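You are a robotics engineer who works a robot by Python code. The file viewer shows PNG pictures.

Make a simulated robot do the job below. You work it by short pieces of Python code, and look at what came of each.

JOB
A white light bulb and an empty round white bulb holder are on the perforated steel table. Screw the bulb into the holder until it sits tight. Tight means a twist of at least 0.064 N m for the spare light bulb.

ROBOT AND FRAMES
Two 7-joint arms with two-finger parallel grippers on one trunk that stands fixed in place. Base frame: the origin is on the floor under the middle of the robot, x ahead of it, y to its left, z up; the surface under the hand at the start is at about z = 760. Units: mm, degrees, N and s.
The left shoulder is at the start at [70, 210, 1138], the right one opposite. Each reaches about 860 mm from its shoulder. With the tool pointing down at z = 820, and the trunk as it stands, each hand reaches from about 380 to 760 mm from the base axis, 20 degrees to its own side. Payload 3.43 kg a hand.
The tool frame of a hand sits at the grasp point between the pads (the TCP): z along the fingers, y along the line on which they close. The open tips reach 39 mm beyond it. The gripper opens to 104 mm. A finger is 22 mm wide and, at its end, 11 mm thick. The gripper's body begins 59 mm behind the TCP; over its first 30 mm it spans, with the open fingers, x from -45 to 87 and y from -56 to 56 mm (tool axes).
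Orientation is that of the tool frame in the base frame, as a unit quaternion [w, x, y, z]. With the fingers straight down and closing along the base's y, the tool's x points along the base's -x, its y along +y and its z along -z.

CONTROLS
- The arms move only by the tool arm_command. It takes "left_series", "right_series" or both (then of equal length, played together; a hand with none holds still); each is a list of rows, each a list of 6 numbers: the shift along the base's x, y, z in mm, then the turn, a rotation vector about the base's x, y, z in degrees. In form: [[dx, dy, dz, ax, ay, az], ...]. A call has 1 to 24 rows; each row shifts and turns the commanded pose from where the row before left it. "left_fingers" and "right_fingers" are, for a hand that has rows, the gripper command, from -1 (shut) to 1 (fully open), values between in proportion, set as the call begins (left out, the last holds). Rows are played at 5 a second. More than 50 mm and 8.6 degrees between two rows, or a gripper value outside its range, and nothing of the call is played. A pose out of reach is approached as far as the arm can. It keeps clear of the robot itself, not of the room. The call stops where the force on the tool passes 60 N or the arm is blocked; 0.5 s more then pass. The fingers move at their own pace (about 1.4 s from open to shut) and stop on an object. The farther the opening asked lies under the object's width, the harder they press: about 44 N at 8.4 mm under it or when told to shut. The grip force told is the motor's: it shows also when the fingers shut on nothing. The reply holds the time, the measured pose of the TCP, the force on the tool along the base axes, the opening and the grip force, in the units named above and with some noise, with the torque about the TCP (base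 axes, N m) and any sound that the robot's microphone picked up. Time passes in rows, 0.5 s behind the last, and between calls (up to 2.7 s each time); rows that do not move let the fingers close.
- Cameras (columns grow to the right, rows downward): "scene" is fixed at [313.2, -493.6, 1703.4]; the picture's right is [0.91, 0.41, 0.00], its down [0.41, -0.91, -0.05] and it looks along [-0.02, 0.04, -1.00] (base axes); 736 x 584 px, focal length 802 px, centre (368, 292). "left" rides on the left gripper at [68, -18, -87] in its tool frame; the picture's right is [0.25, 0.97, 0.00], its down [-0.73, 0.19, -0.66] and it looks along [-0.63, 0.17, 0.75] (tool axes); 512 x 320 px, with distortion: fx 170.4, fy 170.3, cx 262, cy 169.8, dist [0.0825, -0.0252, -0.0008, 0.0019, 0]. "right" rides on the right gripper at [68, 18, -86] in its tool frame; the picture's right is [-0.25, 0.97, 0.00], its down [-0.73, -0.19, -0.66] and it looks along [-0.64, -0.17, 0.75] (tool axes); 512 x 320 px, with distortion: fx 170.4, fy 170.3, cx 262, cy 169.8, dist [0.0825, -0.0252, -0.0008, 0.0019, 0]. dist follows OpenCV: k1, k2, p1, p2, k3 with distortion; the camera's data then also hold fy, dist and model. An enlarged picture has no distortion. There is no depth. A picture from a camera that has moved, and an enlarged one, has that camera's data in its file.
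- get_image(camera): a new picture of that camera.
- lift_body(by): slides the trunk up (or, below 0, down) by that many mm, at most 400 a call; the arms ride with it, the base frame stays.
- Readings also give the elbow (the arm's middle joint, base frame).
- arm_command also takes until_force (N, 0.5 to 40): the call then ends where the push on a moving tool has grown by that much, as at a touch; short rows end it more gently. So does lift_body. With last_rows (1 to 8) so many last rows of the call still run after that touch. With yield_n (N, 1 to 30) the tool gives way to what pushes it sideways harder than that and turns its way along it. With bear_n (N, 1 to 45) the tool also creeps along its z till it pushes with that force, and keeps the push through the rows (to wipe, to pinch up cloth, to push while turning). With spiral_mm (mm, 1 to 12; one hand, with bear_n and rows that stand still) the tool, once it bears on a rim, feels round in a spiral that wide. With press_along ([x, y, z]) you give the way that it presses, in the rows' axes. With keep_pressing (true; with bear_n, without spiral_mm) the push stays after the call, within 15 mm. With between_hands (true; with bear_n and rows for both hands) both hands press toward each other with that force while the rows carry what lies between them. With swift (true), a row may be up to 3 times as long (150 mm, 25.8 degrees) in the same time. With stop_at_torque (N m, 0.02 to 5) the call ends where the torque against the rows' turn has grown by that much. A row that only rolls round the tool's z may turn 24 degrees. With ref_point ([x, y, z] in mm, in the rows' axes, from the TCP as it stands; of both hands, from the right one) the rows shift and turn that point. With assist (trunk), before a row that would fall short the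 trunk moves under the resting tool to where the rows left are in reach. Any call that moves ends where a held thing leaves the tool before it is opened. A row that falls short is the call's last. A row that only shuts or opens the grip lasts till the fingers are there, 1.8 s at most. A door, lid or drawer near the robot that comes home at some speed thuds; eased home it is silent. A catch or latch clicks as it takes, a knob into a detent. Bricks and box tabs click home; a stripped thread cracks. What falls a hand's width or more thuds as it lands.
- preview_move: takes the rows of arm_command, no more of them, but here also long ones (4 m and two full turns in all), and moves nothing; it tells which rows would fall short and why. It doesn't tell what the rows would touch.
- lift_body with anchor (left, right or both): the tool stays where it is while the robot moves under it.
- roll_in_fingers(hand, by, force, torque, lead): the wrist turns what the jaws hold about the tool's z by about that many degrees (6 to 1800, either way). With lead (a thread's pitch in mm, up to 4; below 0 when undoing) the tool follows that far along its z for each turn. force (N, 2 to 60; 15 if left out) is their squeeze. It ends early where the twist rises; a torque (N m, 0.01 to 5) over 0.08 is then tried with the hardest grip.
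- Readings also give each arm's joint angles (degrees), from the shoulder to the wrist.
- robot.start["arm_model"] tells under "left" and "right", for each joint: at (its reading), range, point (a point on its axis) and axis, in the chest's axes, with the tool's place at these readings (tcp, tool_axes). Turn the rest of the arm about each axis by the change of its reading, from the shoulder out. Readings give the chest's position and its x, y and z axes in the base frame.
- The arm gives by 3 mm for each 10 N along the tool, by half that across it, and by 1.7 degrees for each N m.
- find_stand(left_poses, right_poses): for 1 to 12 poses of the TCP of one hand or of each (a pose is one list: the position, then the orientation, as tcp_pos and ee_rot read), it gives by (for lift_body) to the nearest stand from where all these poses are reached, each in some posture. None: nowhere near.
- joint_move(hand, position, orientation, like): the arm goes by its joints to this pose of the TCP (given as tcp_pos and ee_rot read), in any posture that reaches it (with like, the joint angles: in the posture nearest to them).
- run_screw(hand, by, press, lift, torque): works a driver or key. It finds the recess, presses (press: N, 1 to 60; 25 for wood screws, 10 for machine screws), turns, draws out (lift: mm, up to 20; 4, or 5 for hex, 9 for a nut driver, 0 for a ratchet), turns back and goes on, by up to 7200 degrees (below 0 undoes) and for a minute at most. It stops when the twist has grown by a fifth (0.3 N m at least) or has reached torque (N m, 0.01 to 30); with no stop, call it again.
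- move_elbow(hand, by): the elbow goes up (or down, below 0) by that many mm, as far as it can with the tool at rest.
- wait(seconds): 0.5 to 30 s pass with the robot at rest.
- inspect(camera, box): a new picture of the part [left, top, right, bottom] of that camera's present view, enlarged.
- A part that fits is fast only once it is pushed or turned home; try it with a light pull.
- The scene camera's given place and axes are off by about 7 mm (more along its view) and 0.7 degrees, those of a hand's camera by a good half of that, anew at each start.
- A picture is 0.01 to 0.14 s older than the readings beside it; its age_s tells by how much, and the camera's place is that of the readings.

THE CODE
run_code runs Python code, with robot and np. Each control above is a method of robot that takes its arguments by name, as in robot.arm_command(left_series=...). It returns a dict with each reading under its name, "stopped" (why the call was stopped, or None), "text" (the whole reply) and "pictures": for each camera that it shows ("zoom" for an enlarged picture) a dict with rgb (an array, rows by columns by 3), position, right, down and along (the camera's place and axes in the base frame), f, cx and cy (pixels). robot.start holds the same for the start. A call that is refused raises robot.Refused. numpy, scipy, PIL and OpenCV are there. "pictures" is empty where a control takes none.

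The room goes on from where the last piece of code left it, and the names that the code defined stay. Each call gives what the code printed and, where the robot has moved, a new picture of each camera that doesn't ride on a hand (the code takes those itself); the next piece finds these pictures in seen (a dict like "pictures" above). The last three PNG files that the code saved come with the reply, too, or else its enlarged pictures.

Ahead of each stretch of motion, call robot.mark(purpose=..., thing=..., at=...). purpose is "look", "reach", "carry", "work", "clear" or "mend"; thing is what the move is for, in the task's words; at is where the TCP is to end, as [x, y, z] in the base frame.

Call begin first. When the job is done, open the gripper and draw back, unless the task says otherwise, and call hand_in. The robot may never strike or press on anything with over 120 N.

Request:
begin()

```text
The code runs in /workdir/runs/start0.
time_s: 0.0
left_tcp_pos: [307.2, -37.8, 1102.2]
left_ee_rot: [0.0, 0.001, 1.0, 0.001]
left_contact_force: [0.4, -0.1, 0.5]
left_torque: [0.01, 0.03, -0.04]
left_gripper_width: 104.0
left_grip_force: 0.1
left_joint angles: [131.8, 4.0, -81.4, 118.8, -76.0, 41.1, -146.6]
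left_elbow: [331.6, 201.6, 1379.9]
right_tcp_pos: [324.6, -489.8, 1026.0]
right_ee_rot: [0.0, 0.001, 1.0, 0.0]
right_contact_force: [1.1, 0.1, -0.1]
right_torque: [-0.02, -0.02, 0.01]
right_gripper_width: 104.2
right_grip_force: 0.1
right_joint angles: [3.3, 117.1, 3.6, 115.7, -83.7, 27.1, 117.4]
right_elbow: [94.0, -522.2, 1304.8]
trunk travel left (down, up): [-633.0, 307.0]
chest position: [1.9, -4.5, 1137.6]
chest axes: [[1.0, 0.0, -0.0025], [0.0, 1.0, 0.0022], [0.0025, -0.0022, 1.0]]
at 0 s; pictures: scene
```

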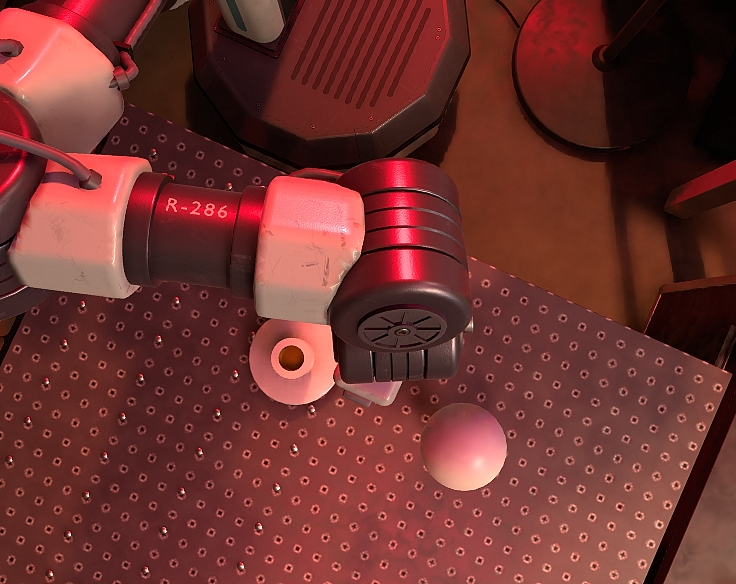

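```python
from PIL import Image
print(robot.start.keys())
for k,v in robot.start.items():
    if k not in('pictures','text'): print(k,v)
def save(p,name):
    Image.fromarray(p['rgb']).save(name)
def info(p):
    print({k:(np.round(v,3).tolist() if k not in ('rgb','model') else (v if k=='model' else v.shape)) for k,v in p.items()})
r=robot.get_image(camera='right'); pr=r['pictures']['right']; info(pr); save(pr,'r0.png')
r=robot.get_image(camera='left'); pl=r['pictures']['left']; info(pl); save(pl,'l0.png')
r=robot.inspect(camera='scene',box=[220,280,540,520]); pz=r['pictures']['zoom']; info(pz); save(pz,'z0.png')
info(robot.start['pictures']['scene'])
```

```text
dict_keys(['stopped', 'text', 'time_s', 'left_tcp_pos', 'left_ee_rot', 'left_contact_force', 'left_torque', 'left_gripper_width', 'left_grip_force', 'left_joint angles', 'left_elbow', 'right_tcp_pos', 'right_ee_rot', 'right_contact_force', 'right_torque', 'right_gripper_width', 'right_grip_force', 'right_joint angles', 'right_elbow', 'trunk travel left (down, up)', 'chest position', 'chest axes', 'pictures', 'arm_model'])
stopped None
time_s 0.0
left_tcp_pos [307.2, -37.8, 1102.2]
left_ee_rot [0.0, 0.001, 1.0, 0.001]
left_contact_force [0.4, -0.1, 0.5]
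left_torque [0.01, 0.03, -0.04]
left_gripper_width 104.0
left_grip_force 0.1
left_joint angles [131.8, 4.0, -81.4, 118.8, -76.0, 41.1, -146.6]
left_elbow [331.6, 201.6, 1379.9]
right_tcp_pos [324.6, -489.8, 1026.0]
right_ee_rot [0.0, 0.001, 1.0, 0.0]
right_contact_force [1.1, 0.1, -0.1]
right_torque [-0.02, -0.02, 0.01]
right_gripper_width 104.2
right_grip_force 0.1
right_joint angles [3.3, 117.1, 3.6, 115.7, -83.7, 27.1, 117.4]
right_elbow [94.0, -522.2, 1304.8]
trunk travel left (down, up) [-633.0, 307.0]
chest position [1.9, -4.5, 1137.6]
chest axes [[1.0, 0.0, -0.0025], [0.0, 1.0, 0.0022], [0.0025, -0.0022, 1.0]]
arm_model {'left': {'at': [131.84, 4.01, -81.36, 118.76, -76.02, 41.12, -146.61], 'range': [[-66.0, 170.0], [-23.0, 147.0], [-147.0, 147.0], [2.0, 144.0], [-84.0, 84.0], [-115.0, 115.0], [-172.0, 172.0]], 'point': [[67.1, 141.4, 0.1], [67.1, 212.1, -0.1], [146.1, 219.7, 71.0], [328.9, 207.5, 241.7], [258.7, -5.4, 221.5], [300.5, -33.0, 164.7], [300.8, -33.2, 109.7]], 'axis': [[0.0, -1.0, 0.0022], [-0.669, 0.0017, 0.7433], [-0.7415, -0.0714, -0.6672], [0.6692, -0.1516, -0.7275], [-0.6263, 0.4118, -0.6619], [0.5497, 0.8353, -0.0005], [-0.0044, 0.0035, 1.0]], 'slides': [False, False, False, False, False, False, False], 'tcp': [301.4, -33.7, -34.8], 'tool_axes': [[-1.0, -0.0008, -0.0044], [-0.0008, 1.0, -0.0035], [0.0044, -0.0035, -1.0]]}, 'right': {'at': [3.26, 117.07, 3.56, 115.75, -83.72, 27.14, 117.38], 'range': [[-66.0, 170.0], [-23.0, 147.0], [-147.0, 147.0], [2.0, 144.0], [-84.0, 84.0], [-115.0, 115.0], [-172.0, 172.0]], 'point': [[67.1, -136.3, 0.7], [67.1, -207.0, 0.9], [64.2, -301.7, 49.5], [87.6, -522.0, 166.4], [302.1, -453.9, 159.1], [318.3, -484.9, 91.9], [318.5, -485.1, 36.9]], 'axis': [[0.0, -1.0, 0.0022], [-0.9982, -0.0001, -0.0594], [-0.027, -0.8894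, 0.4562], [-0.1148, 0.4561, 0.8825], [0.4071, -0.7887, 0.4606], [0.8882, 0.4595, 0.002], [0.0041, -0.0036, -1.0]], 'slides': [False, False, False, False, False, False, False], 'tcp': [319.1, -485.6, -107.6], 'tool_axes': [[-1.0, 0.0003, -0.0041], [0.0003, 1.0, -0.0036], [0.0041, -0.0036, -1.0]]}}
{'position': [256.5, -472.5, 1113.3], 'right': [0.253, 0.967, 0.001], 'down': [0.73, -0.192, 0.656], 'along': [0.635, -0.166, -0.755], 'f': 170.4, 'cx': 262.0, 'cy': 169.8, 'fy': 170.3, 'dist': [0.082, -0.025, -0.001, 0.002, 0.0], 'model': 'radial', 'age_s': 0.029, 'rgb': (320, 512, 3)}
{'position': [238.5, -55.1, 1189.0], 'right': [-0.254, 0.967, 0.0], 'down': [0.729, 0.191, 0.658], 'along': [0.636, 0.167, -0.753], 'f': 170.4, 'cx': 262.0, 'cy': 169.8, 'fy': 170.3, 'dist': [0.082, -0.025, -0.001, 0.002, 0.0], 'model': 'radial', 'age_s': 0.034, 'rgb': (320, 512, 3)}
{'position': [313.2, -493.6, 1703.4], 'right': [0.911, 0.412, 0.0], 'down': [0.411, -0.91, -0.048], 'along': [-0.02, 0.044, -0.999], 'f': 1845.2, 'cx': 340.4, 'cy': 43.6, 'age_s': 0.041, 'rgb': (584, 736, 3)}
{'position': [313.2, -493.6, 1703.4], 'right': [0.911, 0.412, 0.0], 'down': [0.411, -0.91, -0.048], 'along': [-0.02, 0.044, -0.999], 'f': 802.3, 'cx': 368.0, 'cy': 292.0, 'age_s': 0.041, 'rgb': (584, 736, 3)}
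at 0 s; pictures: r0.png, l0.png, z0.png
```

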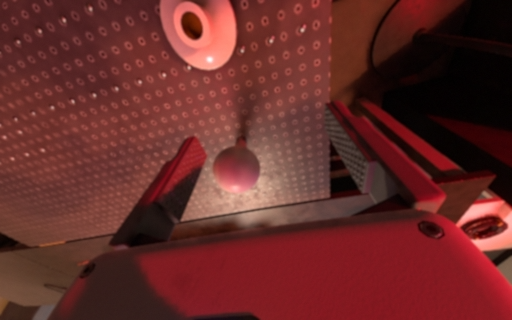

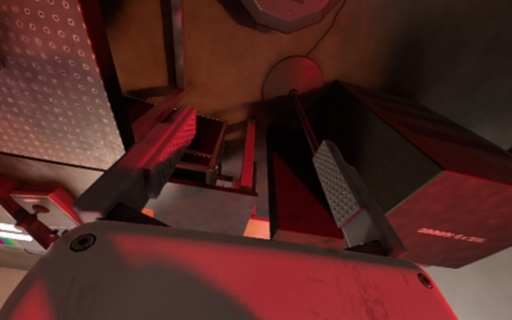

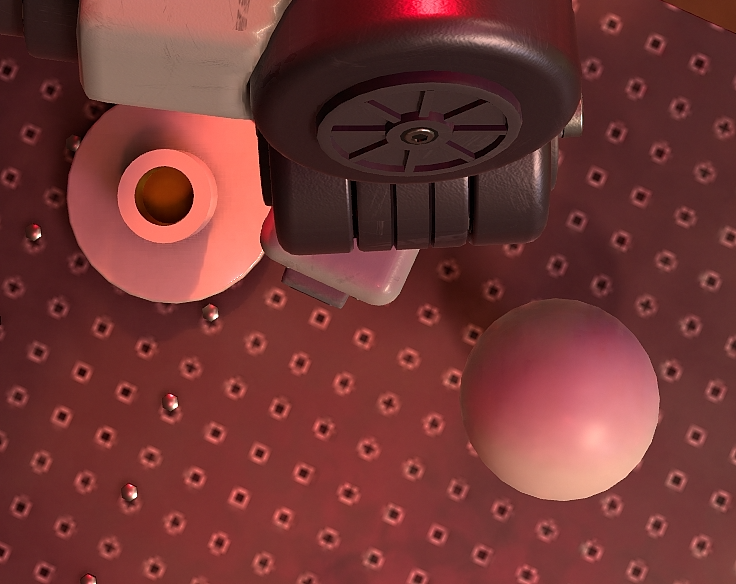

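```python
r=robot.inspect(camera='right',box=[195,115,280,205]); pz1=r['pictures']['zoom']; info(pz1); save(pz1,'z1.png')
r=robot.inspect(camera='right',box=[145,0,255,85]); pz2=r['pictures']['zoom']; info(pz2); save(pz2,'z2.png')
r=robot.inspect(camera='right',box=[100,0,380,240]); pz3=r['pictures']['zoom']; info(pz3); save(pz3,'z3.png')
```

```text
{'position': [256.5, -472.5, 1113.3], 'right': [0.253, 0.967, 0.001], 'down': [0.73, -0.192, 0.656], 'along': [0.635, -0.166, -0.755], 'f': 610.4, 'cx': 342.6, 'cy': 194.2, 'age_s': 0.029, 'rgb': (320, 512, 3)}
{'position': [256.5, -472.5, 1113.3], 'right': [0.253, 0.967, 0.001], 'down': [0.73, -0.192, 0.656], 'along': [0.635, -0.166, -0.755], 'f': 685.2, 'cx': 496.0, 'cy': 646.9, 'age_s': 0.029, 'rgb': (320, 512, 3)}
{'position': [256.5, -472.5, 1113.3], 'right': [0.253, 0.967, 0.001], 'down': [0.73, -0.192, 0.656], 'along': [0.635, -0.166, -0.755], 'f': 236.8, 'cx': 284.4, 'cy': 223.5, 'age_s': 0.029, 'rgb': (320, 512, 3)}
at 0 s; pictures: z1.png, z2.png, z3.png
```

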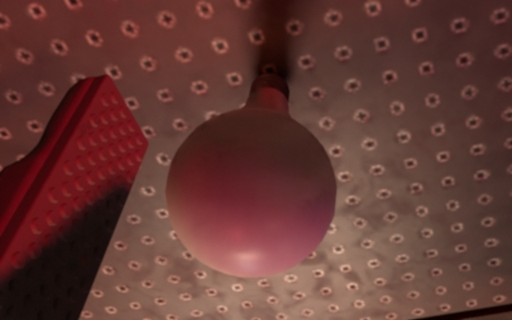

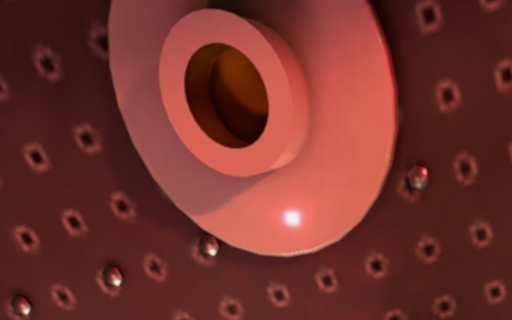

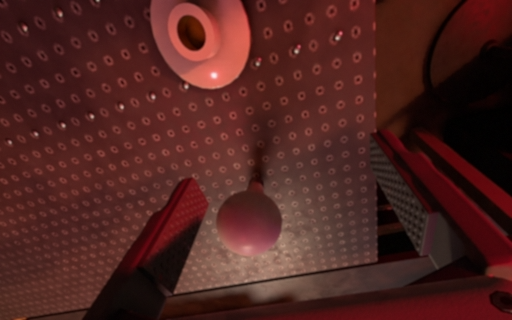

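```python
import cv2
def ray(p,u,v):
    if 'dist' in p and p.get('dist') is not None and np.any(np.array(p['dist'])!=0):
        K=np.array([[p['f'],0,p['cx']],[0,p.get('fy',p['f']),p['cy']],[0,0,1]])
        x,y=cv2.undistortPoints(np.array([[[u,v]]],float),K,np.array(p['dist'],float))[0,0]
    else:
        x,y=(u-p['cx'])/p['f'],(v-p['cy'])/p['f']
    d=np.array(p['right'])*x+np.array(p['down'])*y+np.array(p['along'])
    return np.array(p['position'],float),d/np.linalg.norm(d)
def onz(p,u,v,z):
    o,d=ray(p,u,v); return o+d*(z-o[2])/d[2]
def tri(rs):
    A=np.zeros((3,3));b=np.zeros(3)
    for o,d in rs:
        M=np.eye(3)-np.outer(d,d);A+=M;b+=M@o
    x=np.linalg.solve(A,b)
    return x,[np.linalg.norm(np.cross(x-o,d)) for o,d in rs]
def proj(p,X):
    q=np.array(X,float)-np.array(p['position'])
    x,y,z=q@np.array(p['right']),q@np.array(p['down']),q@np.array(p['along'])
    return np.array([p['cx']+p['f']*x/z,p['cy']+p['f']*y/z])
g,e=tri([ray(pz,560,399),ray(pz1,251,192)]);print('globe',g,e)
print('r', np.linalg.norm(g-pz['position'])*100/1845, np.linalg.norm(g-pz1['position'])*84.5/610.4)
h,e=tri([ray(pz,164,196),ray(pz2,226,94)]);print('hole',h,e)
print('cap foot',onz(pz1,272,72,760))
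r=robot.inspect(camera='scene',box=[235,305,355,415]); s1=r['pictures']['zoom']; info(s1); save(s1,'s1.png')
r=robot.inspect(camera='scene',box=[400,390,530,500]); s2=r['pictures']['zoom']; info(s2); save(s2,'s2.png')
r=robot.inspect(camera='right',box=[220,125,265,160]); z4=r['pictures']['zoom']; info(z4)
Image.fromarray(np.clip((z4['rgb']/255.)**0.55*255,0,255).astype(np.uint8)).resize((1024,640),Image.BICUBIC).save('z4.png')
```

```text
globe [ 449.01741773 -566.54137337  871.33637323] [np.float64(5.6728848062678425), np.float64(5.672884806268046)]
r 45.86585184180558 44.74071485403896
hole [ 247.83406201 -554.47817449  843.24624788] [np.float64(2.7223893592607564), np.float64(2.722389359260868)]
cap foot [ 439.62286395 -567.77440684  760.        ]
{'position': [313.2, -493.6, 1703.4], 'right': [0.911, 0.412, 0.0], 'down': [0.411, -0.91, -0.048], 'along': [-0.02, 0.044, -0.999], 'f': 4259.3, 'cx': 755.6, 'cy': -69.0, 'age_s': 0.041, 'rgb': (584, 736, 3)}
{'position': [313.2, -493.6, 1703.4], 'right': [0.911, 0.412, 0.0], 'down': [0.411, -0.91, -0.048], 'along': [-0.02, 0.044, -0.999], 'f': 4259.3, 'cx': -147.0, 'cy': -520.3, 'age_s': 0.041, 'rgb': (584, 736, 3)}
{'position': [256.5, -472.5, 1113.3], 'right': [0.253, 0.967, 0.001], 'down': [0.73, -0.192, 0.656], 'along': [0.635, -0.166, -0.755], 'f': 1565.9, 'cx': 434.3, 'cy': 409.5, 'age_s': 0.029, 'rgb': (320, 512, 3)}
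at 0 s; pictures: s1.png, s2.png, z4.png
```

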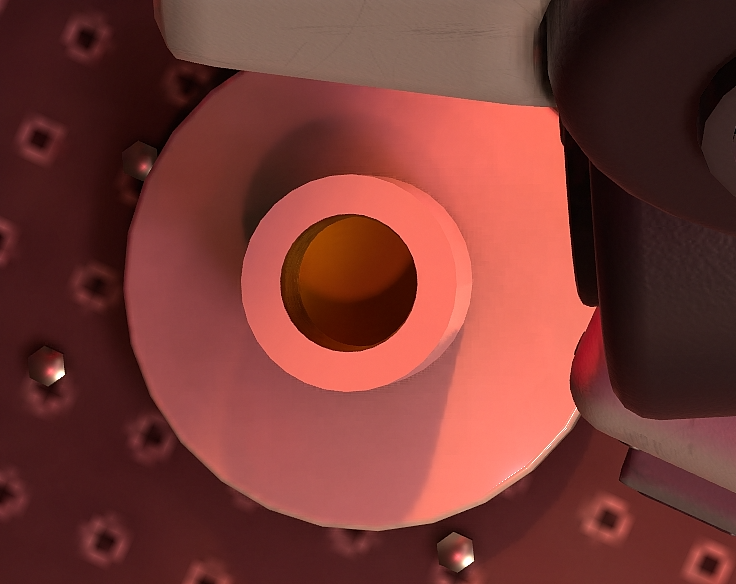

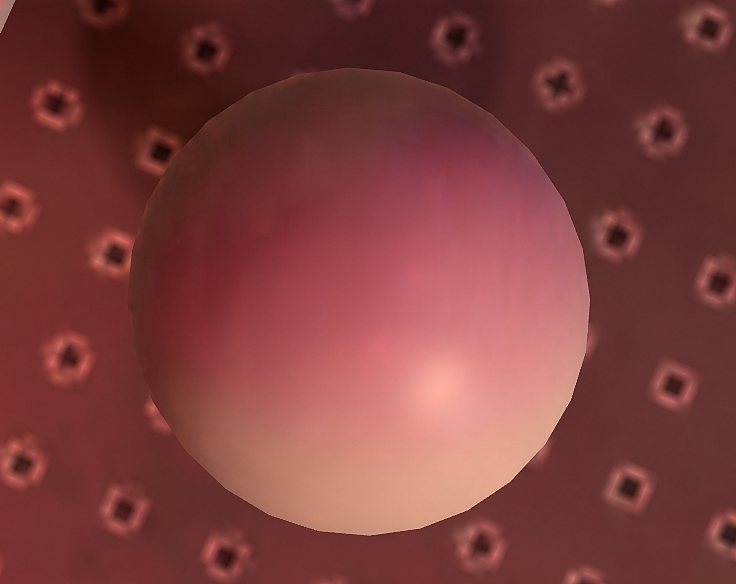

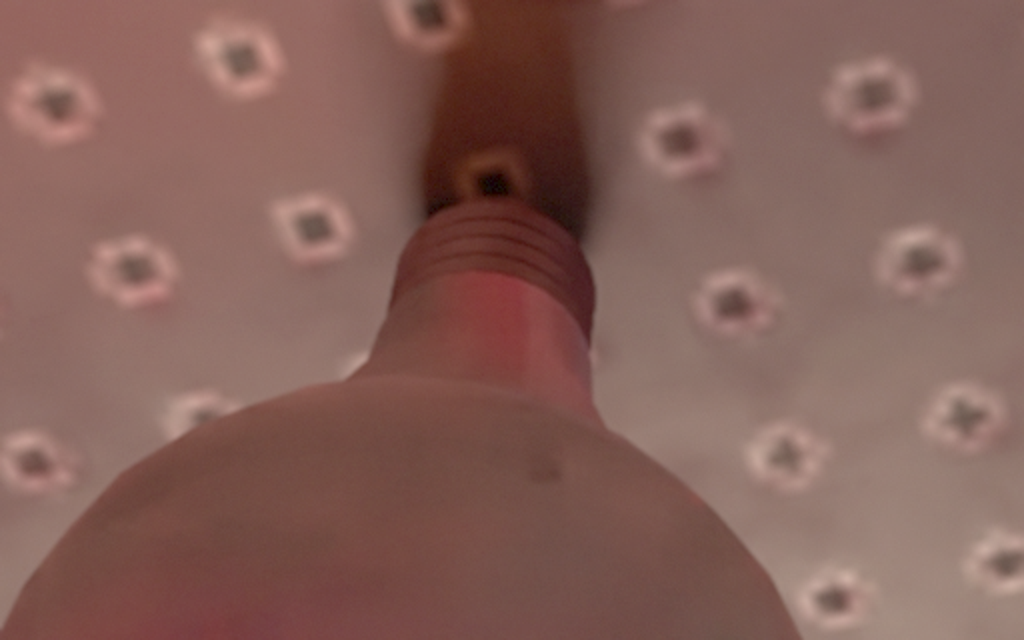

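```python
for yaw in (0,45,90,120):
    r=robot.preview_move(right_series=[[122,-76,-30,0,0,yaw],[0,0,-120,0,0,0],[0,0,110,0,0,0],[-200,12,0,0,0,0],[0,0,-50,0,0,0],[0,0,0,0,0,-90]])
    print(yaw,r['text'])
r=robot.inspect(camera='right',box=[100,80,460,260]); z5=r['pictures']['zoom']; info(z5)
def sv(p,name,g=0.6,s=2):
    a=p['rgb'] if isinstance(p,dict) else p
    Image.fromarray(np.clip((a/255.)**g*255,0,255).astype(np.uint8)).resize((int(a.shape[1]*s),int(a.shape[0]*s)),Image.BICUBIC).save(name)
sv(z5,'z5.png'); sv(pr,'r0b.png',0.7,3)
```

```text
0 right hand would fall short: row 6 (row 6: joint 5, 7 at its end (1 is at the shoulder); short by 2.0 mm and 19.0 degrees; another posture of the arm reaches the last pose; with assist the robot looks for a place from which the rows are in reach)
45 every row is in reach
90 every row is in reach
120 every row is in reach
{'position': [256.5, -472.5, 1113.3], 'right': [0.253, 0.967, 0.001], 'down': [0.73, -0.192, 0.656], 'along': [0.635, -0.166, -0.755], 'f': 256.5, 'cx': 233.0, 'cy': 159.5, 'age_s': 0.029, 'rgb': (320, 512, 3)}
at 0 s; pictures: scene, z5.png, r0b.png
```

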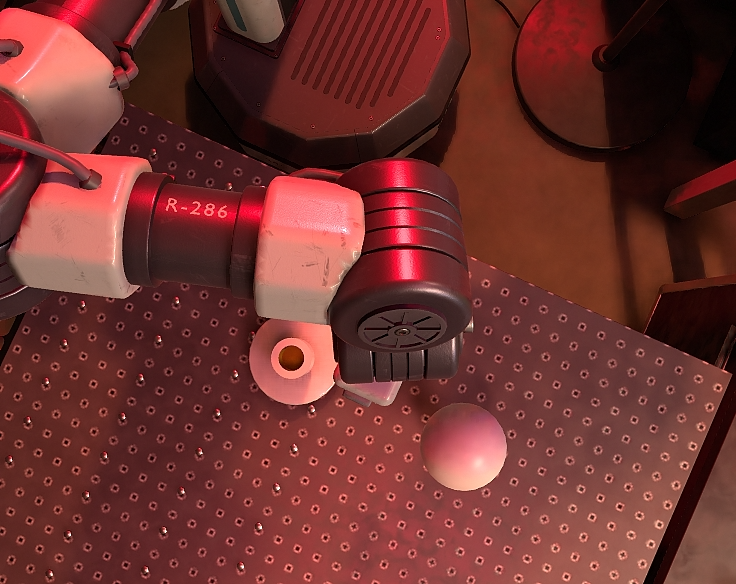

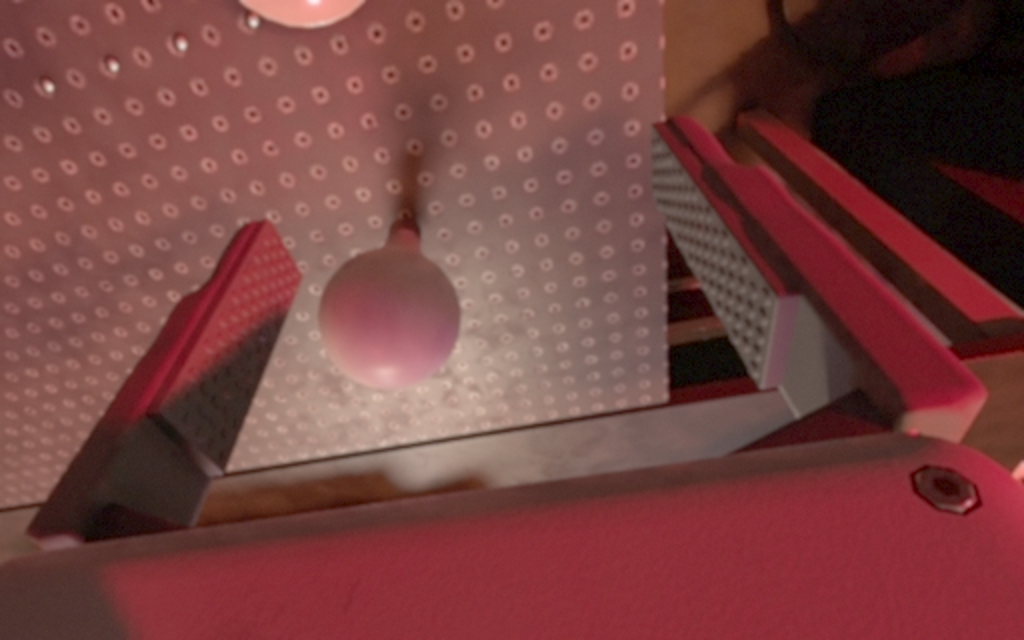

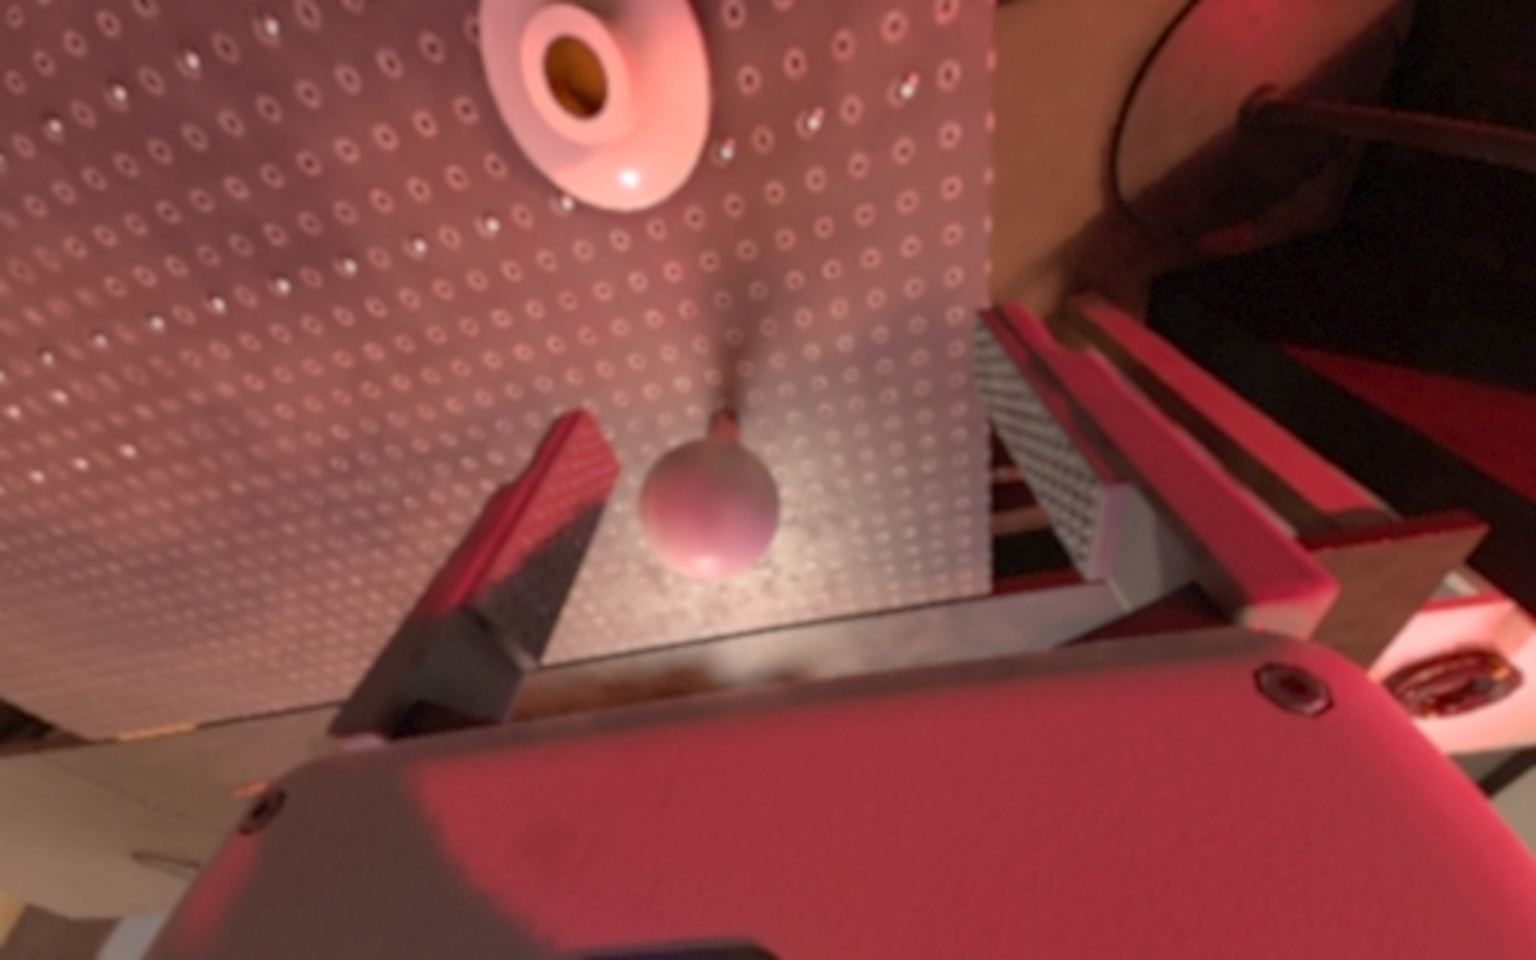

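```python
from scipy.spatial.transform import Rotation as Rot
from scipy.optimize import least_squares
from scipy import ndimage as ndi
def tiles(cam,boxes):
    return [robot.inspect(camera=cam,box=b)['pictures']['zoom'] for b in boxes]
hb=[[x,y,x+128,y+80] for y in (0,70,140) for x in (20,135,250,365)]
V0=dict(t=tiles('right',hb),raw=pr,tcp=robot.start['right_tcp_pos'],q=robot.start['right_ee_rot'])
sb=[[x,y,x+245,y+195] for y in (0,194,389) for x in (0,245,490)]
S0=tiles('scene',sb)
def rect(ts,z,x0=50,x1=750,y0=-850,y1=-300,s=2):
    xs=np.arange(x0,x1,1/s);ys=np.arange(y1,y0,-1/s)
    X,Y=np.meshgrid(xs,ys);out=np.zeros(X.shape+(3,),np.uint8);best=np.full(X.shape,-1e9)
    for p in ts:
        q=np.stack([X,Y,np.full_like(X,z)],-1)-np.array(p['position'])
        B=np.linalg.inv(np.array([p['right'],p['down'],p['along']]).T)
        c=q@B.T
        u=p['cx']+p['f']*c[...,0]/c[...,2];v=p['cy']+p['f']*c[...,1]/c[...,2]
        H,W=p['rgb'].shape[:2]
        m=np.minimum(np.minimum(u,W-1-u),np.minimum(v,H-1-v));m[c[...,2]<=0]=-1e9
        im=cv2.remap(p['rgb'],u.astype(np.float32),v.astype(np.float32),cv2.INTER_LINEAR)
        k=(m>best)&(m>0);out[k]=im[k];best[k]=m[k]
    return out
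sv(rect(V0['t'],760),'ra.png',0.7,0.8);sv(rect(S0,760),'rb.png',0.7,0.8)
print(pr['position'],pr['right'],pr['down'],pr['along'])
print(robot.get_image(camera='right').keys())
```

```text
[ 256.5 -472.5 1113.3] [0.2533 0.9674 0.001 ] [ 0.73   -0.1918  0.656 ] [ 0.6348 -0.1655 -0.7548]
dict_keys(['stopped', 'text', 'taken', 'pictures'])
at 0 s; pictures: ra.png, rb.png
```

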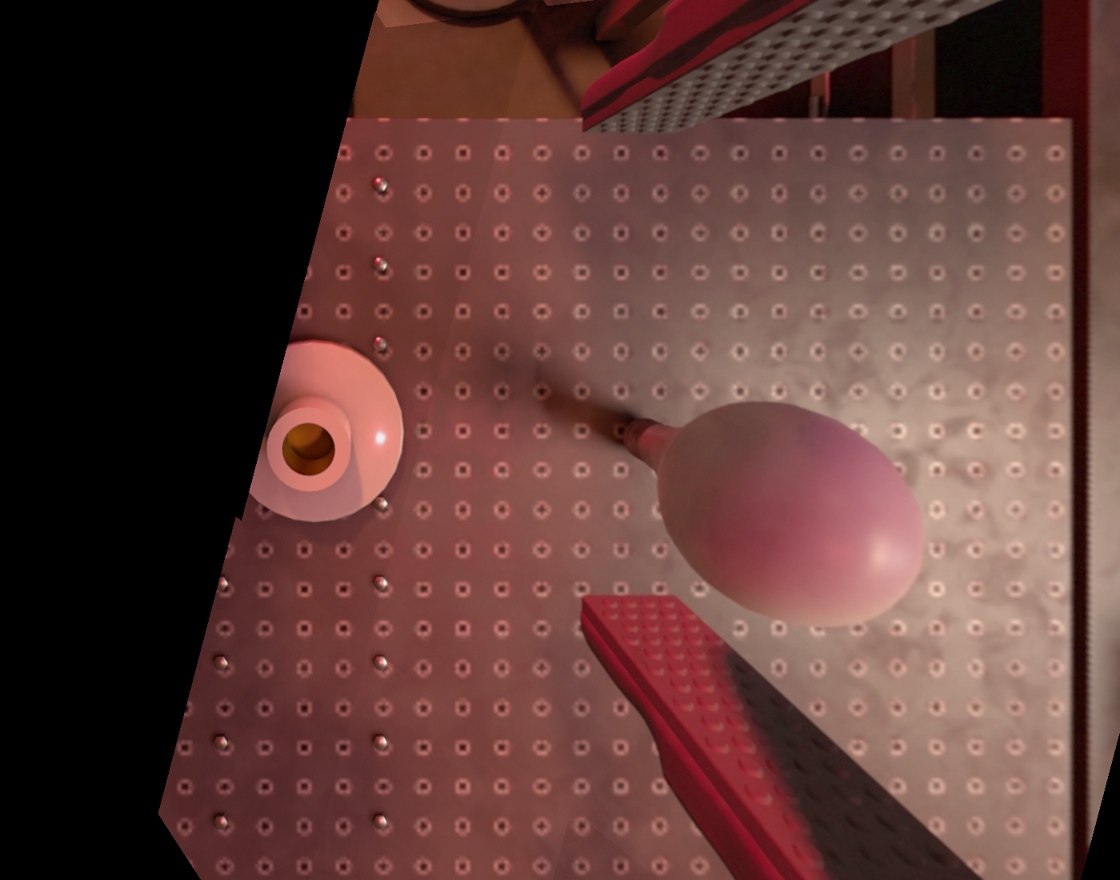

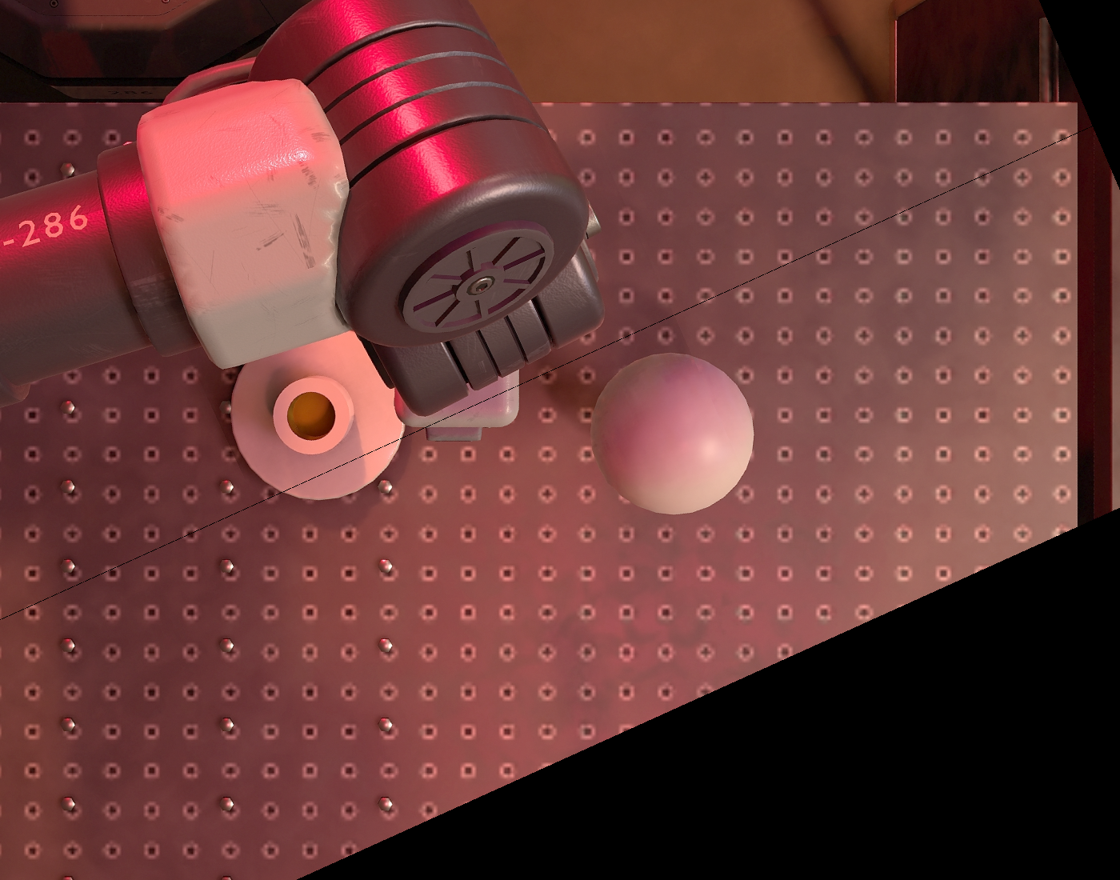

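```python
def camR(p):
    M=np.array([p['right'],p['down'],p['along']],float).T
    U,_,Vt=np.linalg.svd(M);return U@Vt
def gridpts(ts,org,thr=0.55,x0=-100,x1=750,y0=-950,y1=-350,pitch=24.75,tol=6):
    s=2
    im=rect(ts,760,x0,x1,y0,y1,s).astype(np.float32)
    g=np.log(im.sum(-1)+15)
    yy,xx=np.mgrid[-18:19,-18:19]/s;rr=np.hypot(xx,yy)
    T=(np.exp(-((rr-4.2)/1.3)**2)-1.3*np.exp(-(rr/2.0)**2)).astype(np.float32)
    m=cv2.matchTemplate(g,T,cv2.TM_CCOEFF_NORMED)
    valid=ndi.minimum_filter(im.sum(-1),37)[18:-18,18:-18]>0
    pk=(m==ndi.maximum_filter(m,21))&(m>thr)&valid
    out=[];R=camR(ts[0]);o=np.array(ts[0]['position'])
    for v,u in zip(*np.nonzero(pk)):
        if u<1 or v<1 or u>=m.shape[1]-1 or v>=m.shape[0]-1: continue
        du=0.5*(m[v,u-1]-m[v,u+1])/(m[v,u-1]-2*m[v,u]+m[v,u+1]);dv=0.5*(m[v-1,u]-m[v+1,u])/(m[v-1,u]-2*m[v,u]+m[v+1,u])
        X=np.array([x0+(u+du+18)/s,y1-(v+dv+18)/s,760])
        ij=(X[:2]-org)/pitch
        if np.abs(ij-np.round(ij)).max()*pitch>tol: continue
        d=R.T@(X-o);out.append(np.r_[np.round(ij),d/np.linalg.norm(d)])
    return np.array(out)
orgH=np.array([50+423/1.6,-300-430.5/1.6]);orgS=np.array([50+428.5/1.6,-300-415/1.6])
V0['g']=gridpts(V0['t'],orgH);GS=gridpts(S0,orgS);print(len(V0['g']),len(GS))
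def pnp(G,p,org=orgH,pitch=24.75,z=760):
    R0=camR(p);o0=np.array(p['position'],float)
    X=np.c_[org+G[:,:2]*pitch,np.full(len(G),z)]
    def f(x):
        R=Rot.from_rotvec(x[:3]).as_matrix()@R0;o=o0+x[3:]
        d=G[:,2:]@R.T;Y=o+d*((z-o[2])/d[:,2:3]);return (Y-X)[:,:2].ravel()
    s=least_squares(f,np.zeros(6),loss='soft_l1',f_scale=0.3,x_scale=[.01]*3+[1]*3)
    print('rot',np.degrees(s.x[:3]).round(2),'dpos',s.x[3:].round(1),'rms',np.sqrt(np.mean(s.fun**2)).round(2))
    return Rot.from_rotvec(s.x[:3]).as_matrix()@R0,o0+s.x[3:]
def fix(p,Ro):
    q=dict(p);R,o=Ro;q['position']=o;q['right'],q['down'],q['along']=R.T;return q
PH0=pnp(V0['g'],pr);PS=pnp(GS,S0[0])
g,e=tri([ray(fix(s2,PS),359.5,301),ray(fix(pz1,PH0),251,192)]);print('globe',g,e)
print('r', np.linalg.norm(g-PS[1])*230/4259*0.97, np.linalg.norm(g-PH0[1])*84.5/610.4)
h,e=tri([ray(fix(s1,PS),349,283),ray(fix(pz2,PH0),226,95)]);print('hole',h,e, 'dia',137/4259*(PS[1][2]-h[2]))
```

```text
339 328
rot [-0.03 -0.13  0.04] dpos [-0.8  0.  -0.3] rms 0.18
rot [-0.04  0.05 -0.01] dpos [-2.4 -9.3  0.3] rms 0.25
globe [ 448.81080105 -572.37452269  868.46739934] [np.float64(0.49387310562674724), np.float64(0.4938731056267236)]
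r 44.49370683440441 45.300313836958594
hole [ 244.16415064 -566.88024755  804.52045904] [np.float64(0.464067219909324), np.float64(0.4640672199095129)] dia 28.9238057405758
at 0 s; pictures: none, as the robot has not moved
```

```python
def qR(q): return Rot.from_quat([q[1],q[2],q[3],q[0]])
def prof(n,flat=0.5):
    t=(np.arange(n)+0.5)/n;a=(1-flat)/2
    w=np.where(t<a,np.sin(t/a*np.pi/2),np.where(t>1-a,np.sin((1-t)/a*np.pi/2),1));return w/w.sum()
def rows(d,rv,n): return [list(map(float,np.r_[np.array(d)*w,np.array(rv)*w])) for w in prof(n)]
def show(r):
    print({k:v for k,v in r.items() if k.startswith('right') or k in('stopped','time_s','chest position')})
    print([l for l in r['text'].split('\n') if not l.startswith(('left_','right_','chest','trunk','time_s'))])
cmd=np.array(robot.start['right_tcp_pos'])
tgt=np.array([449,-572.4,975])
robot.mark(purpose='reach',thing='light bulb',at=tgt.tolist())
r=robot.arm_command(right_series=rows(tgt-cmd,[0,0,90],14),right_fingers=1);cmd=tgt;show(r);last=r
def view(r):
    raw=robot.get_image(camera='right')['pictures']['right']
    return dict(t=tiles('right',hb),raw=raw,tcp=r['right_tcp_pos'],q=r['right_ee_rot'])
V1=view(r);sv(V1['raw'],'r1.png',0.7,2);info(V1['raw']);info(V1['t'][0]);info(V1['t'][-1])
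sv(rect(V1['t'],760),'ra.png',0.7,0.8)
```

```text
{'stopped': None, 'time_s': 4.0, 'right_tcp_pos': [446.8, -570.7, 975.2], 'right_ee_rot': [-0.001, -0.707, 0.707, -0.001], 'right_contact_force': [0.7, 0.7, 0.4], 'right_torque': [0.02, 0.03, 0.02], 'right_gripper_width': 104.2, 'right_grip_force': 0.1, 'right_joint angles': [-32.9, 132.6, -2.0, 81.8, -51.3, 39.7, 18.9], 'right_elbow': [225.1, -471.4, 1325.3], "right joints allow a turn about the tool's z of": [170.0, -210.0], 'chest position': [2.8, -3.3, 1139.4]}
["right joints allow a turn about the tool's z of: [170.0, -210.0]"]
{'position': [427.7, -638.4, 1063.0], 'right': [-0.968, 0.253, -0.001], 'down': [0.19, 0.731, 0.656], 'along': [0.166, 0.634, -0.755], 'f': 170.4, 'cx': 262.0, 'cy': 169.8, 'fy': 170.3, 'dist': [0.082, -0.025, -0.001, 0.002, 0.0], 'model': 'radial', 'age_s': 0.044, 'rgb': (320, 512, 3)}
{'position': [427.7, -638.4, 1063.0], 'right': [-0.968, 0.253, -0.001], 'down': [0.19, 0.731, 0.656], 'along': [0.166, 0.634, -0.755], 'f': 674.5, 'cx': 937.7, 'cy': 654.6, 'age_s': 0.044, 'rgb': (320, 512, 3)}
{'position': [427.7, -638.4, 1063.0], 'right': [-0.968, 0.253, -0.001], 'down': [0.19, 0.731, 0.656], 'along': [0.166, 0.634, -0.755], 'f': 702.9, 'cx': -392.9, 'cy': 119.1, 'age_s': 0.044, 'rgb': (320, 512, 3)}
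at 4 s; pictures: scene, r1.png, ra.png
```

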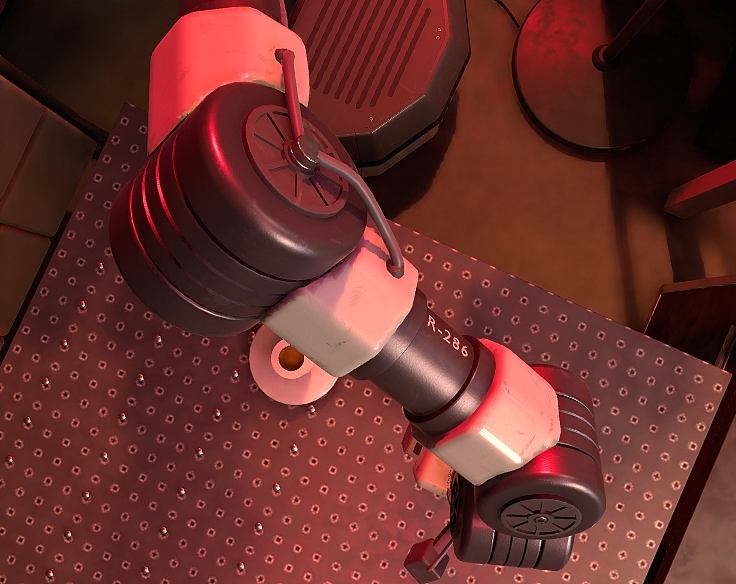

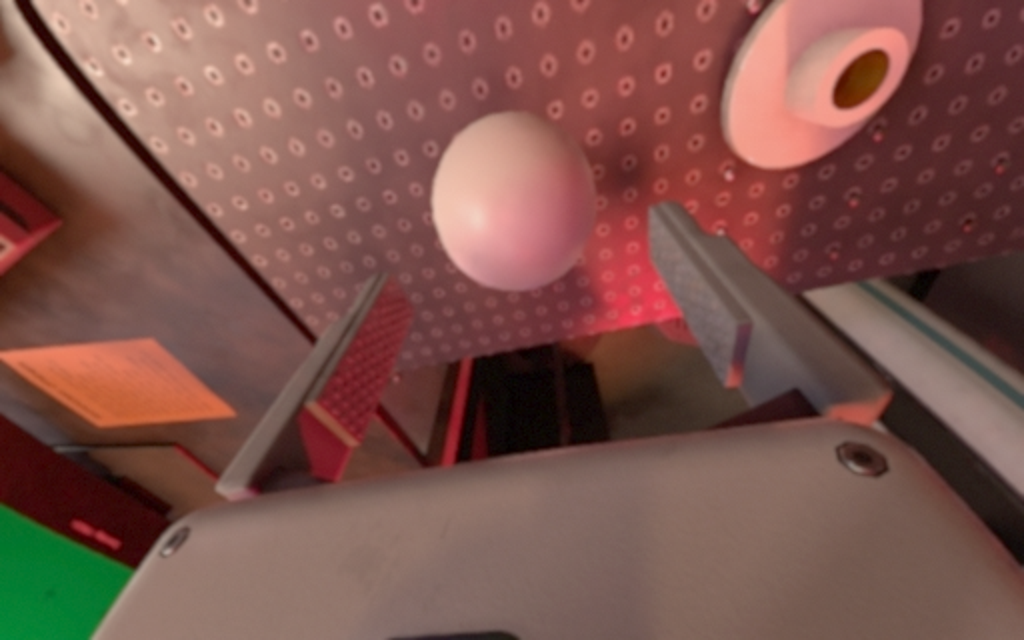

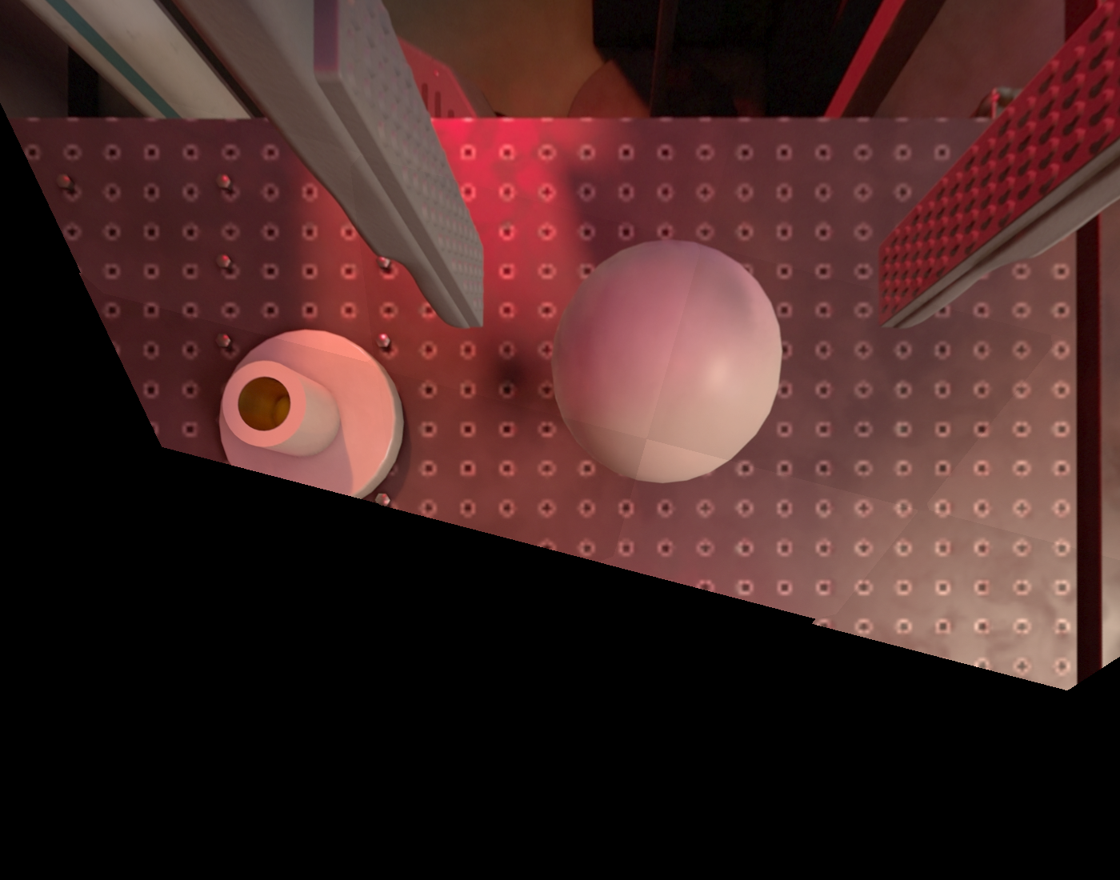

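```python
V1['g']=gridpts(V1['t'],orgH+[3,1]);print(len(V1['g']));PH1=pnp(V1['g'],V1['raw'])
zz=robot.inspect(camera='right',box=[205,48,310,152])['pictures']['zoom'];sv(zz,'a.png',0.8,2)
fl=robot.inspect(camera='right',box=[130,125,230,230])['pictures']['zoom'];sv(fl,'b.png',0.7,2)
fr=robot.inspect(camera='right',box=[300,92,400,200])['pictures']['zoom'];sv(fr,'c.png',0.7,2)
hz1=robot.inspect(camera='right',box=[385,5,465,70])['pictures']['zoom']
def sphere_fit(p,c,rad,w=8,angs=None):
    im=cv2.GaussianBlur(p['rgb'].astype(np.float32),(0,0),1.0);pts=[]
    for a in (np.radians(np.arange(0,360,3)) if angs is None else np.radians(angs)):
        rs=np.arange(rad-w,rad+w,0.25);u=c[0]+rs*np.cos(a);v=c[1]+rs*np.sin(a)
        if u.min()<0 or v.min()<0 or u.max()>im.shape[1]-1 or v.max()>im.shape[0]-1: continue
        pr_=np.stack([ndi.map_coordinates(im[...,k],[v,u],order=1) for k in range(3)],-1)
        gr=ndi.gaussian_filter1d(np.linalg.norm(np.gradient(pr_,axis=0),axis=1),2);i=gr.argmax();pts.append((u[i],v[i]))
    D=np.array([ray(p,*q)[1] for q in pts]);k=np.ones(len(D),bool)
    for it in range(6):
        n=np.linalg.lstsq(D[k],np.ones(k.sum()),rcond=None)[0];ax=n/np.linalg.norm(n);al=np.arccos(1/np.linalg.norm(n))
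        res=(np.arccos(D@ax)-al)*p['f'];k=np.abs(res)<max(2.5*np.median(np.abs(res)),0.8)
    print('n',k.sum(),len(k),'rms',res[k].std().round(2))
    return np.array(p['position'],float),ax,al
A0=sphere_fit(fix(pz1,PH0),(251,192),85,5);AS=sphere_fit(fix(s2,PS),(359.5,301),232,8)
```

```text
174
rot [ 0.15 -0.04 -0.01] dpos [-3.2 -1.9  0. ] rms 0.18
n 94 120 rms 0.3
n 100 120 rms 0.48
at 4 s; pictures: a.png, b.png, c.png
```

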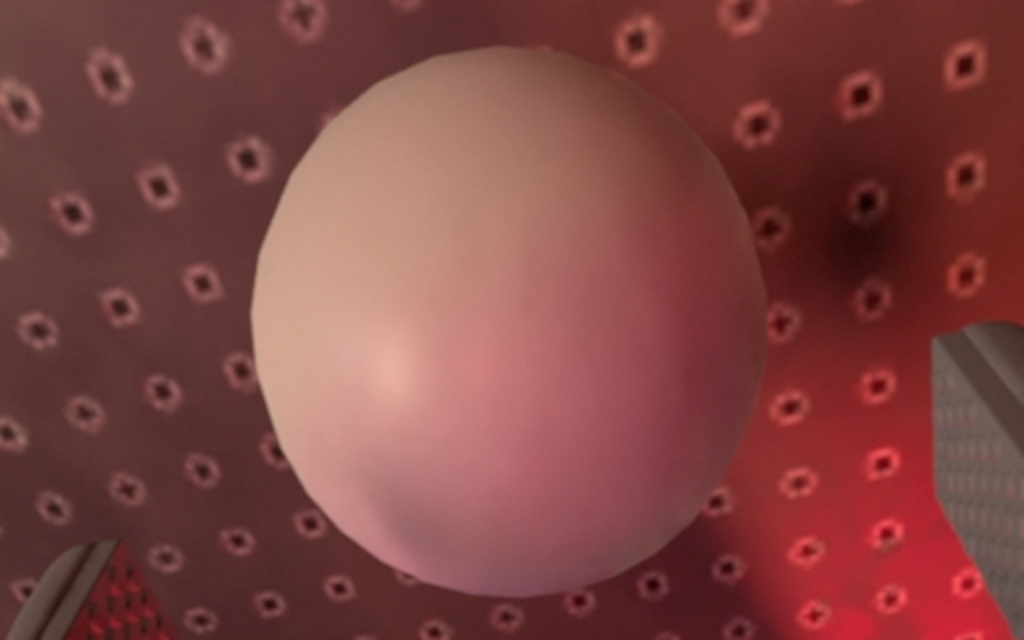

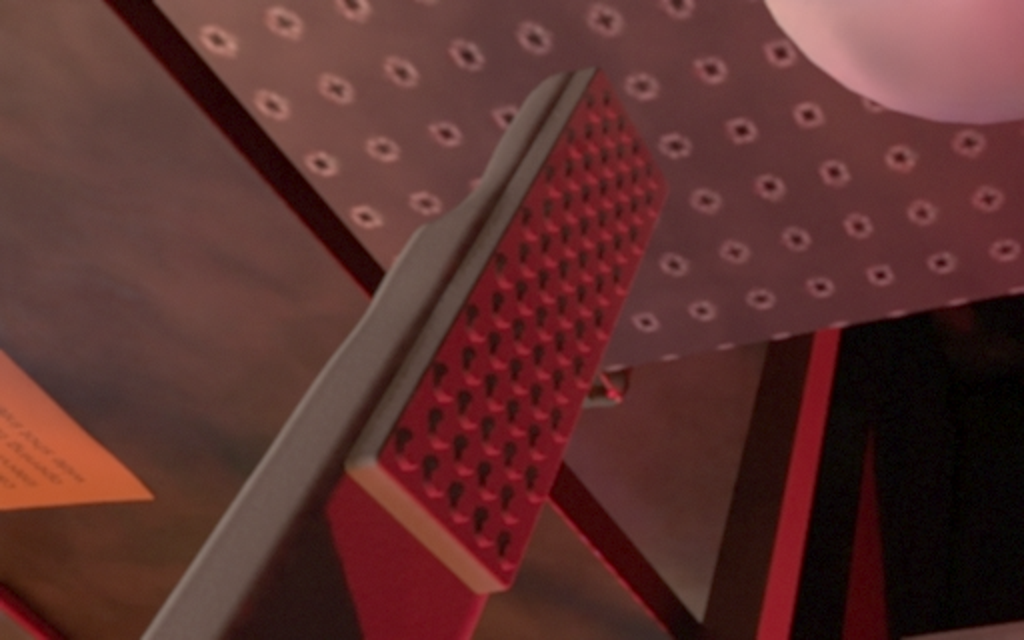

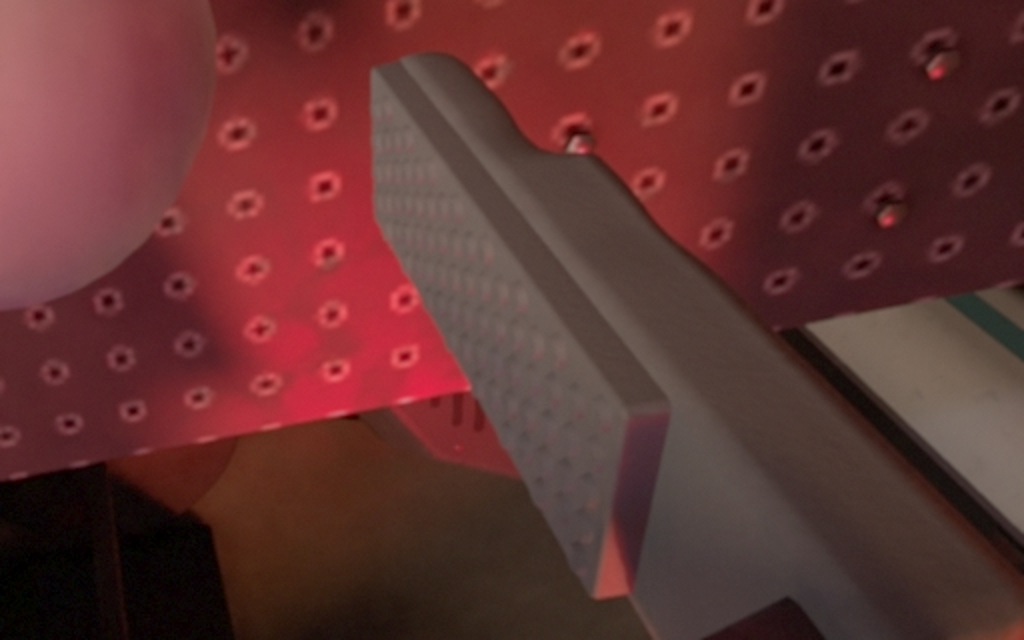

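```python
A1=sphere_fit(fix(zz,PH1),(254.5,160),133,10)
g,e=tri([a[:2] for a in (A0,AS,A1)]);print('globe',g,e,[np.linalg.norm(g-a[0])*np.sin(a[2]) for a in (A0,AS,A1)])
Rt=qR(V1['q']).as_matrix();tcp=np.array(V1['tcp'])
L=[(598,68),(668,190),(378,459),(510,586)];Rr=[(371,70),(374,214),(629,409),(594,597)]
rs=[ray(fix(fl,PH1),(u-.5)/2,(v-.5)/2) for u,v in L]+[ray(fix(fr,PH1),(u-.5)/2,(v-.5)/2) for u,v in Rr]
def f(x):
    T=x[:3];hw,zb=x[3],x[4];out=[]
    P=[(sx*hw,sy*52.1,z) for sy in(-1,1) for z in(39,zb) for sx in(1,-1)]
    for (o,d),p in zip(rs,P): out+=list(np.cross(T+Rt@np.array(p)-o,d))
    return out
s=least_squares(f,np.r_[tcp,11,-20]);print(s.x.round(1),np.abs(s.fun).max().round(2),'read',tcp)
print('globe - tcp (pads)',g-s.x[:3])
print('cam in tool nominal',Rt.T@(V1['raw']['position']-tcp),'fit',Rt.T@(PH1[1]-s.x[:3]))
camT=Rt.T@(PH1[1]-s.x[:3]);camRT=Rt.T@PH1[0]
R0=qR(V0['q']).as_matrix();print('tcp0 in grid frame - read',PH0[1]-R0@camT-V0['tcp'],' tcp1',s.x[:3]-tcp)
sv(hz1,'a.png',0.8,2)
```

```text
n 101 120 rms 0.37
globe [ 448.09379926 -571.62230885  869.93014824] [np.float64(0.01523395589114575), np.float64(0.06761549089180778), np.float64(0.05523225066880952)] [np.float64(44.199731977119136), np.float64(44.34313871861024), np.float64(44.35059408614467)]
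[ 444.5 -573.   975.3   10.5  -28.7] 0.57 read [ 446.8 -570.7  975.2]
globe - tcp (pads) [   3.61006033    1.41760874 -105.41559272]
cam in tool nominal [ 67.94810203  19.1        -87.60813564] fit [ 67.51936024  20.00082068 -87.48295812]
tcp0 in grid frame - read [-1.41079545 -2.83284649 -0.43643327]  tcp1 [-2.31626107 -2.33991759  0.14574095]
at 4 s; pictures: a.png
```

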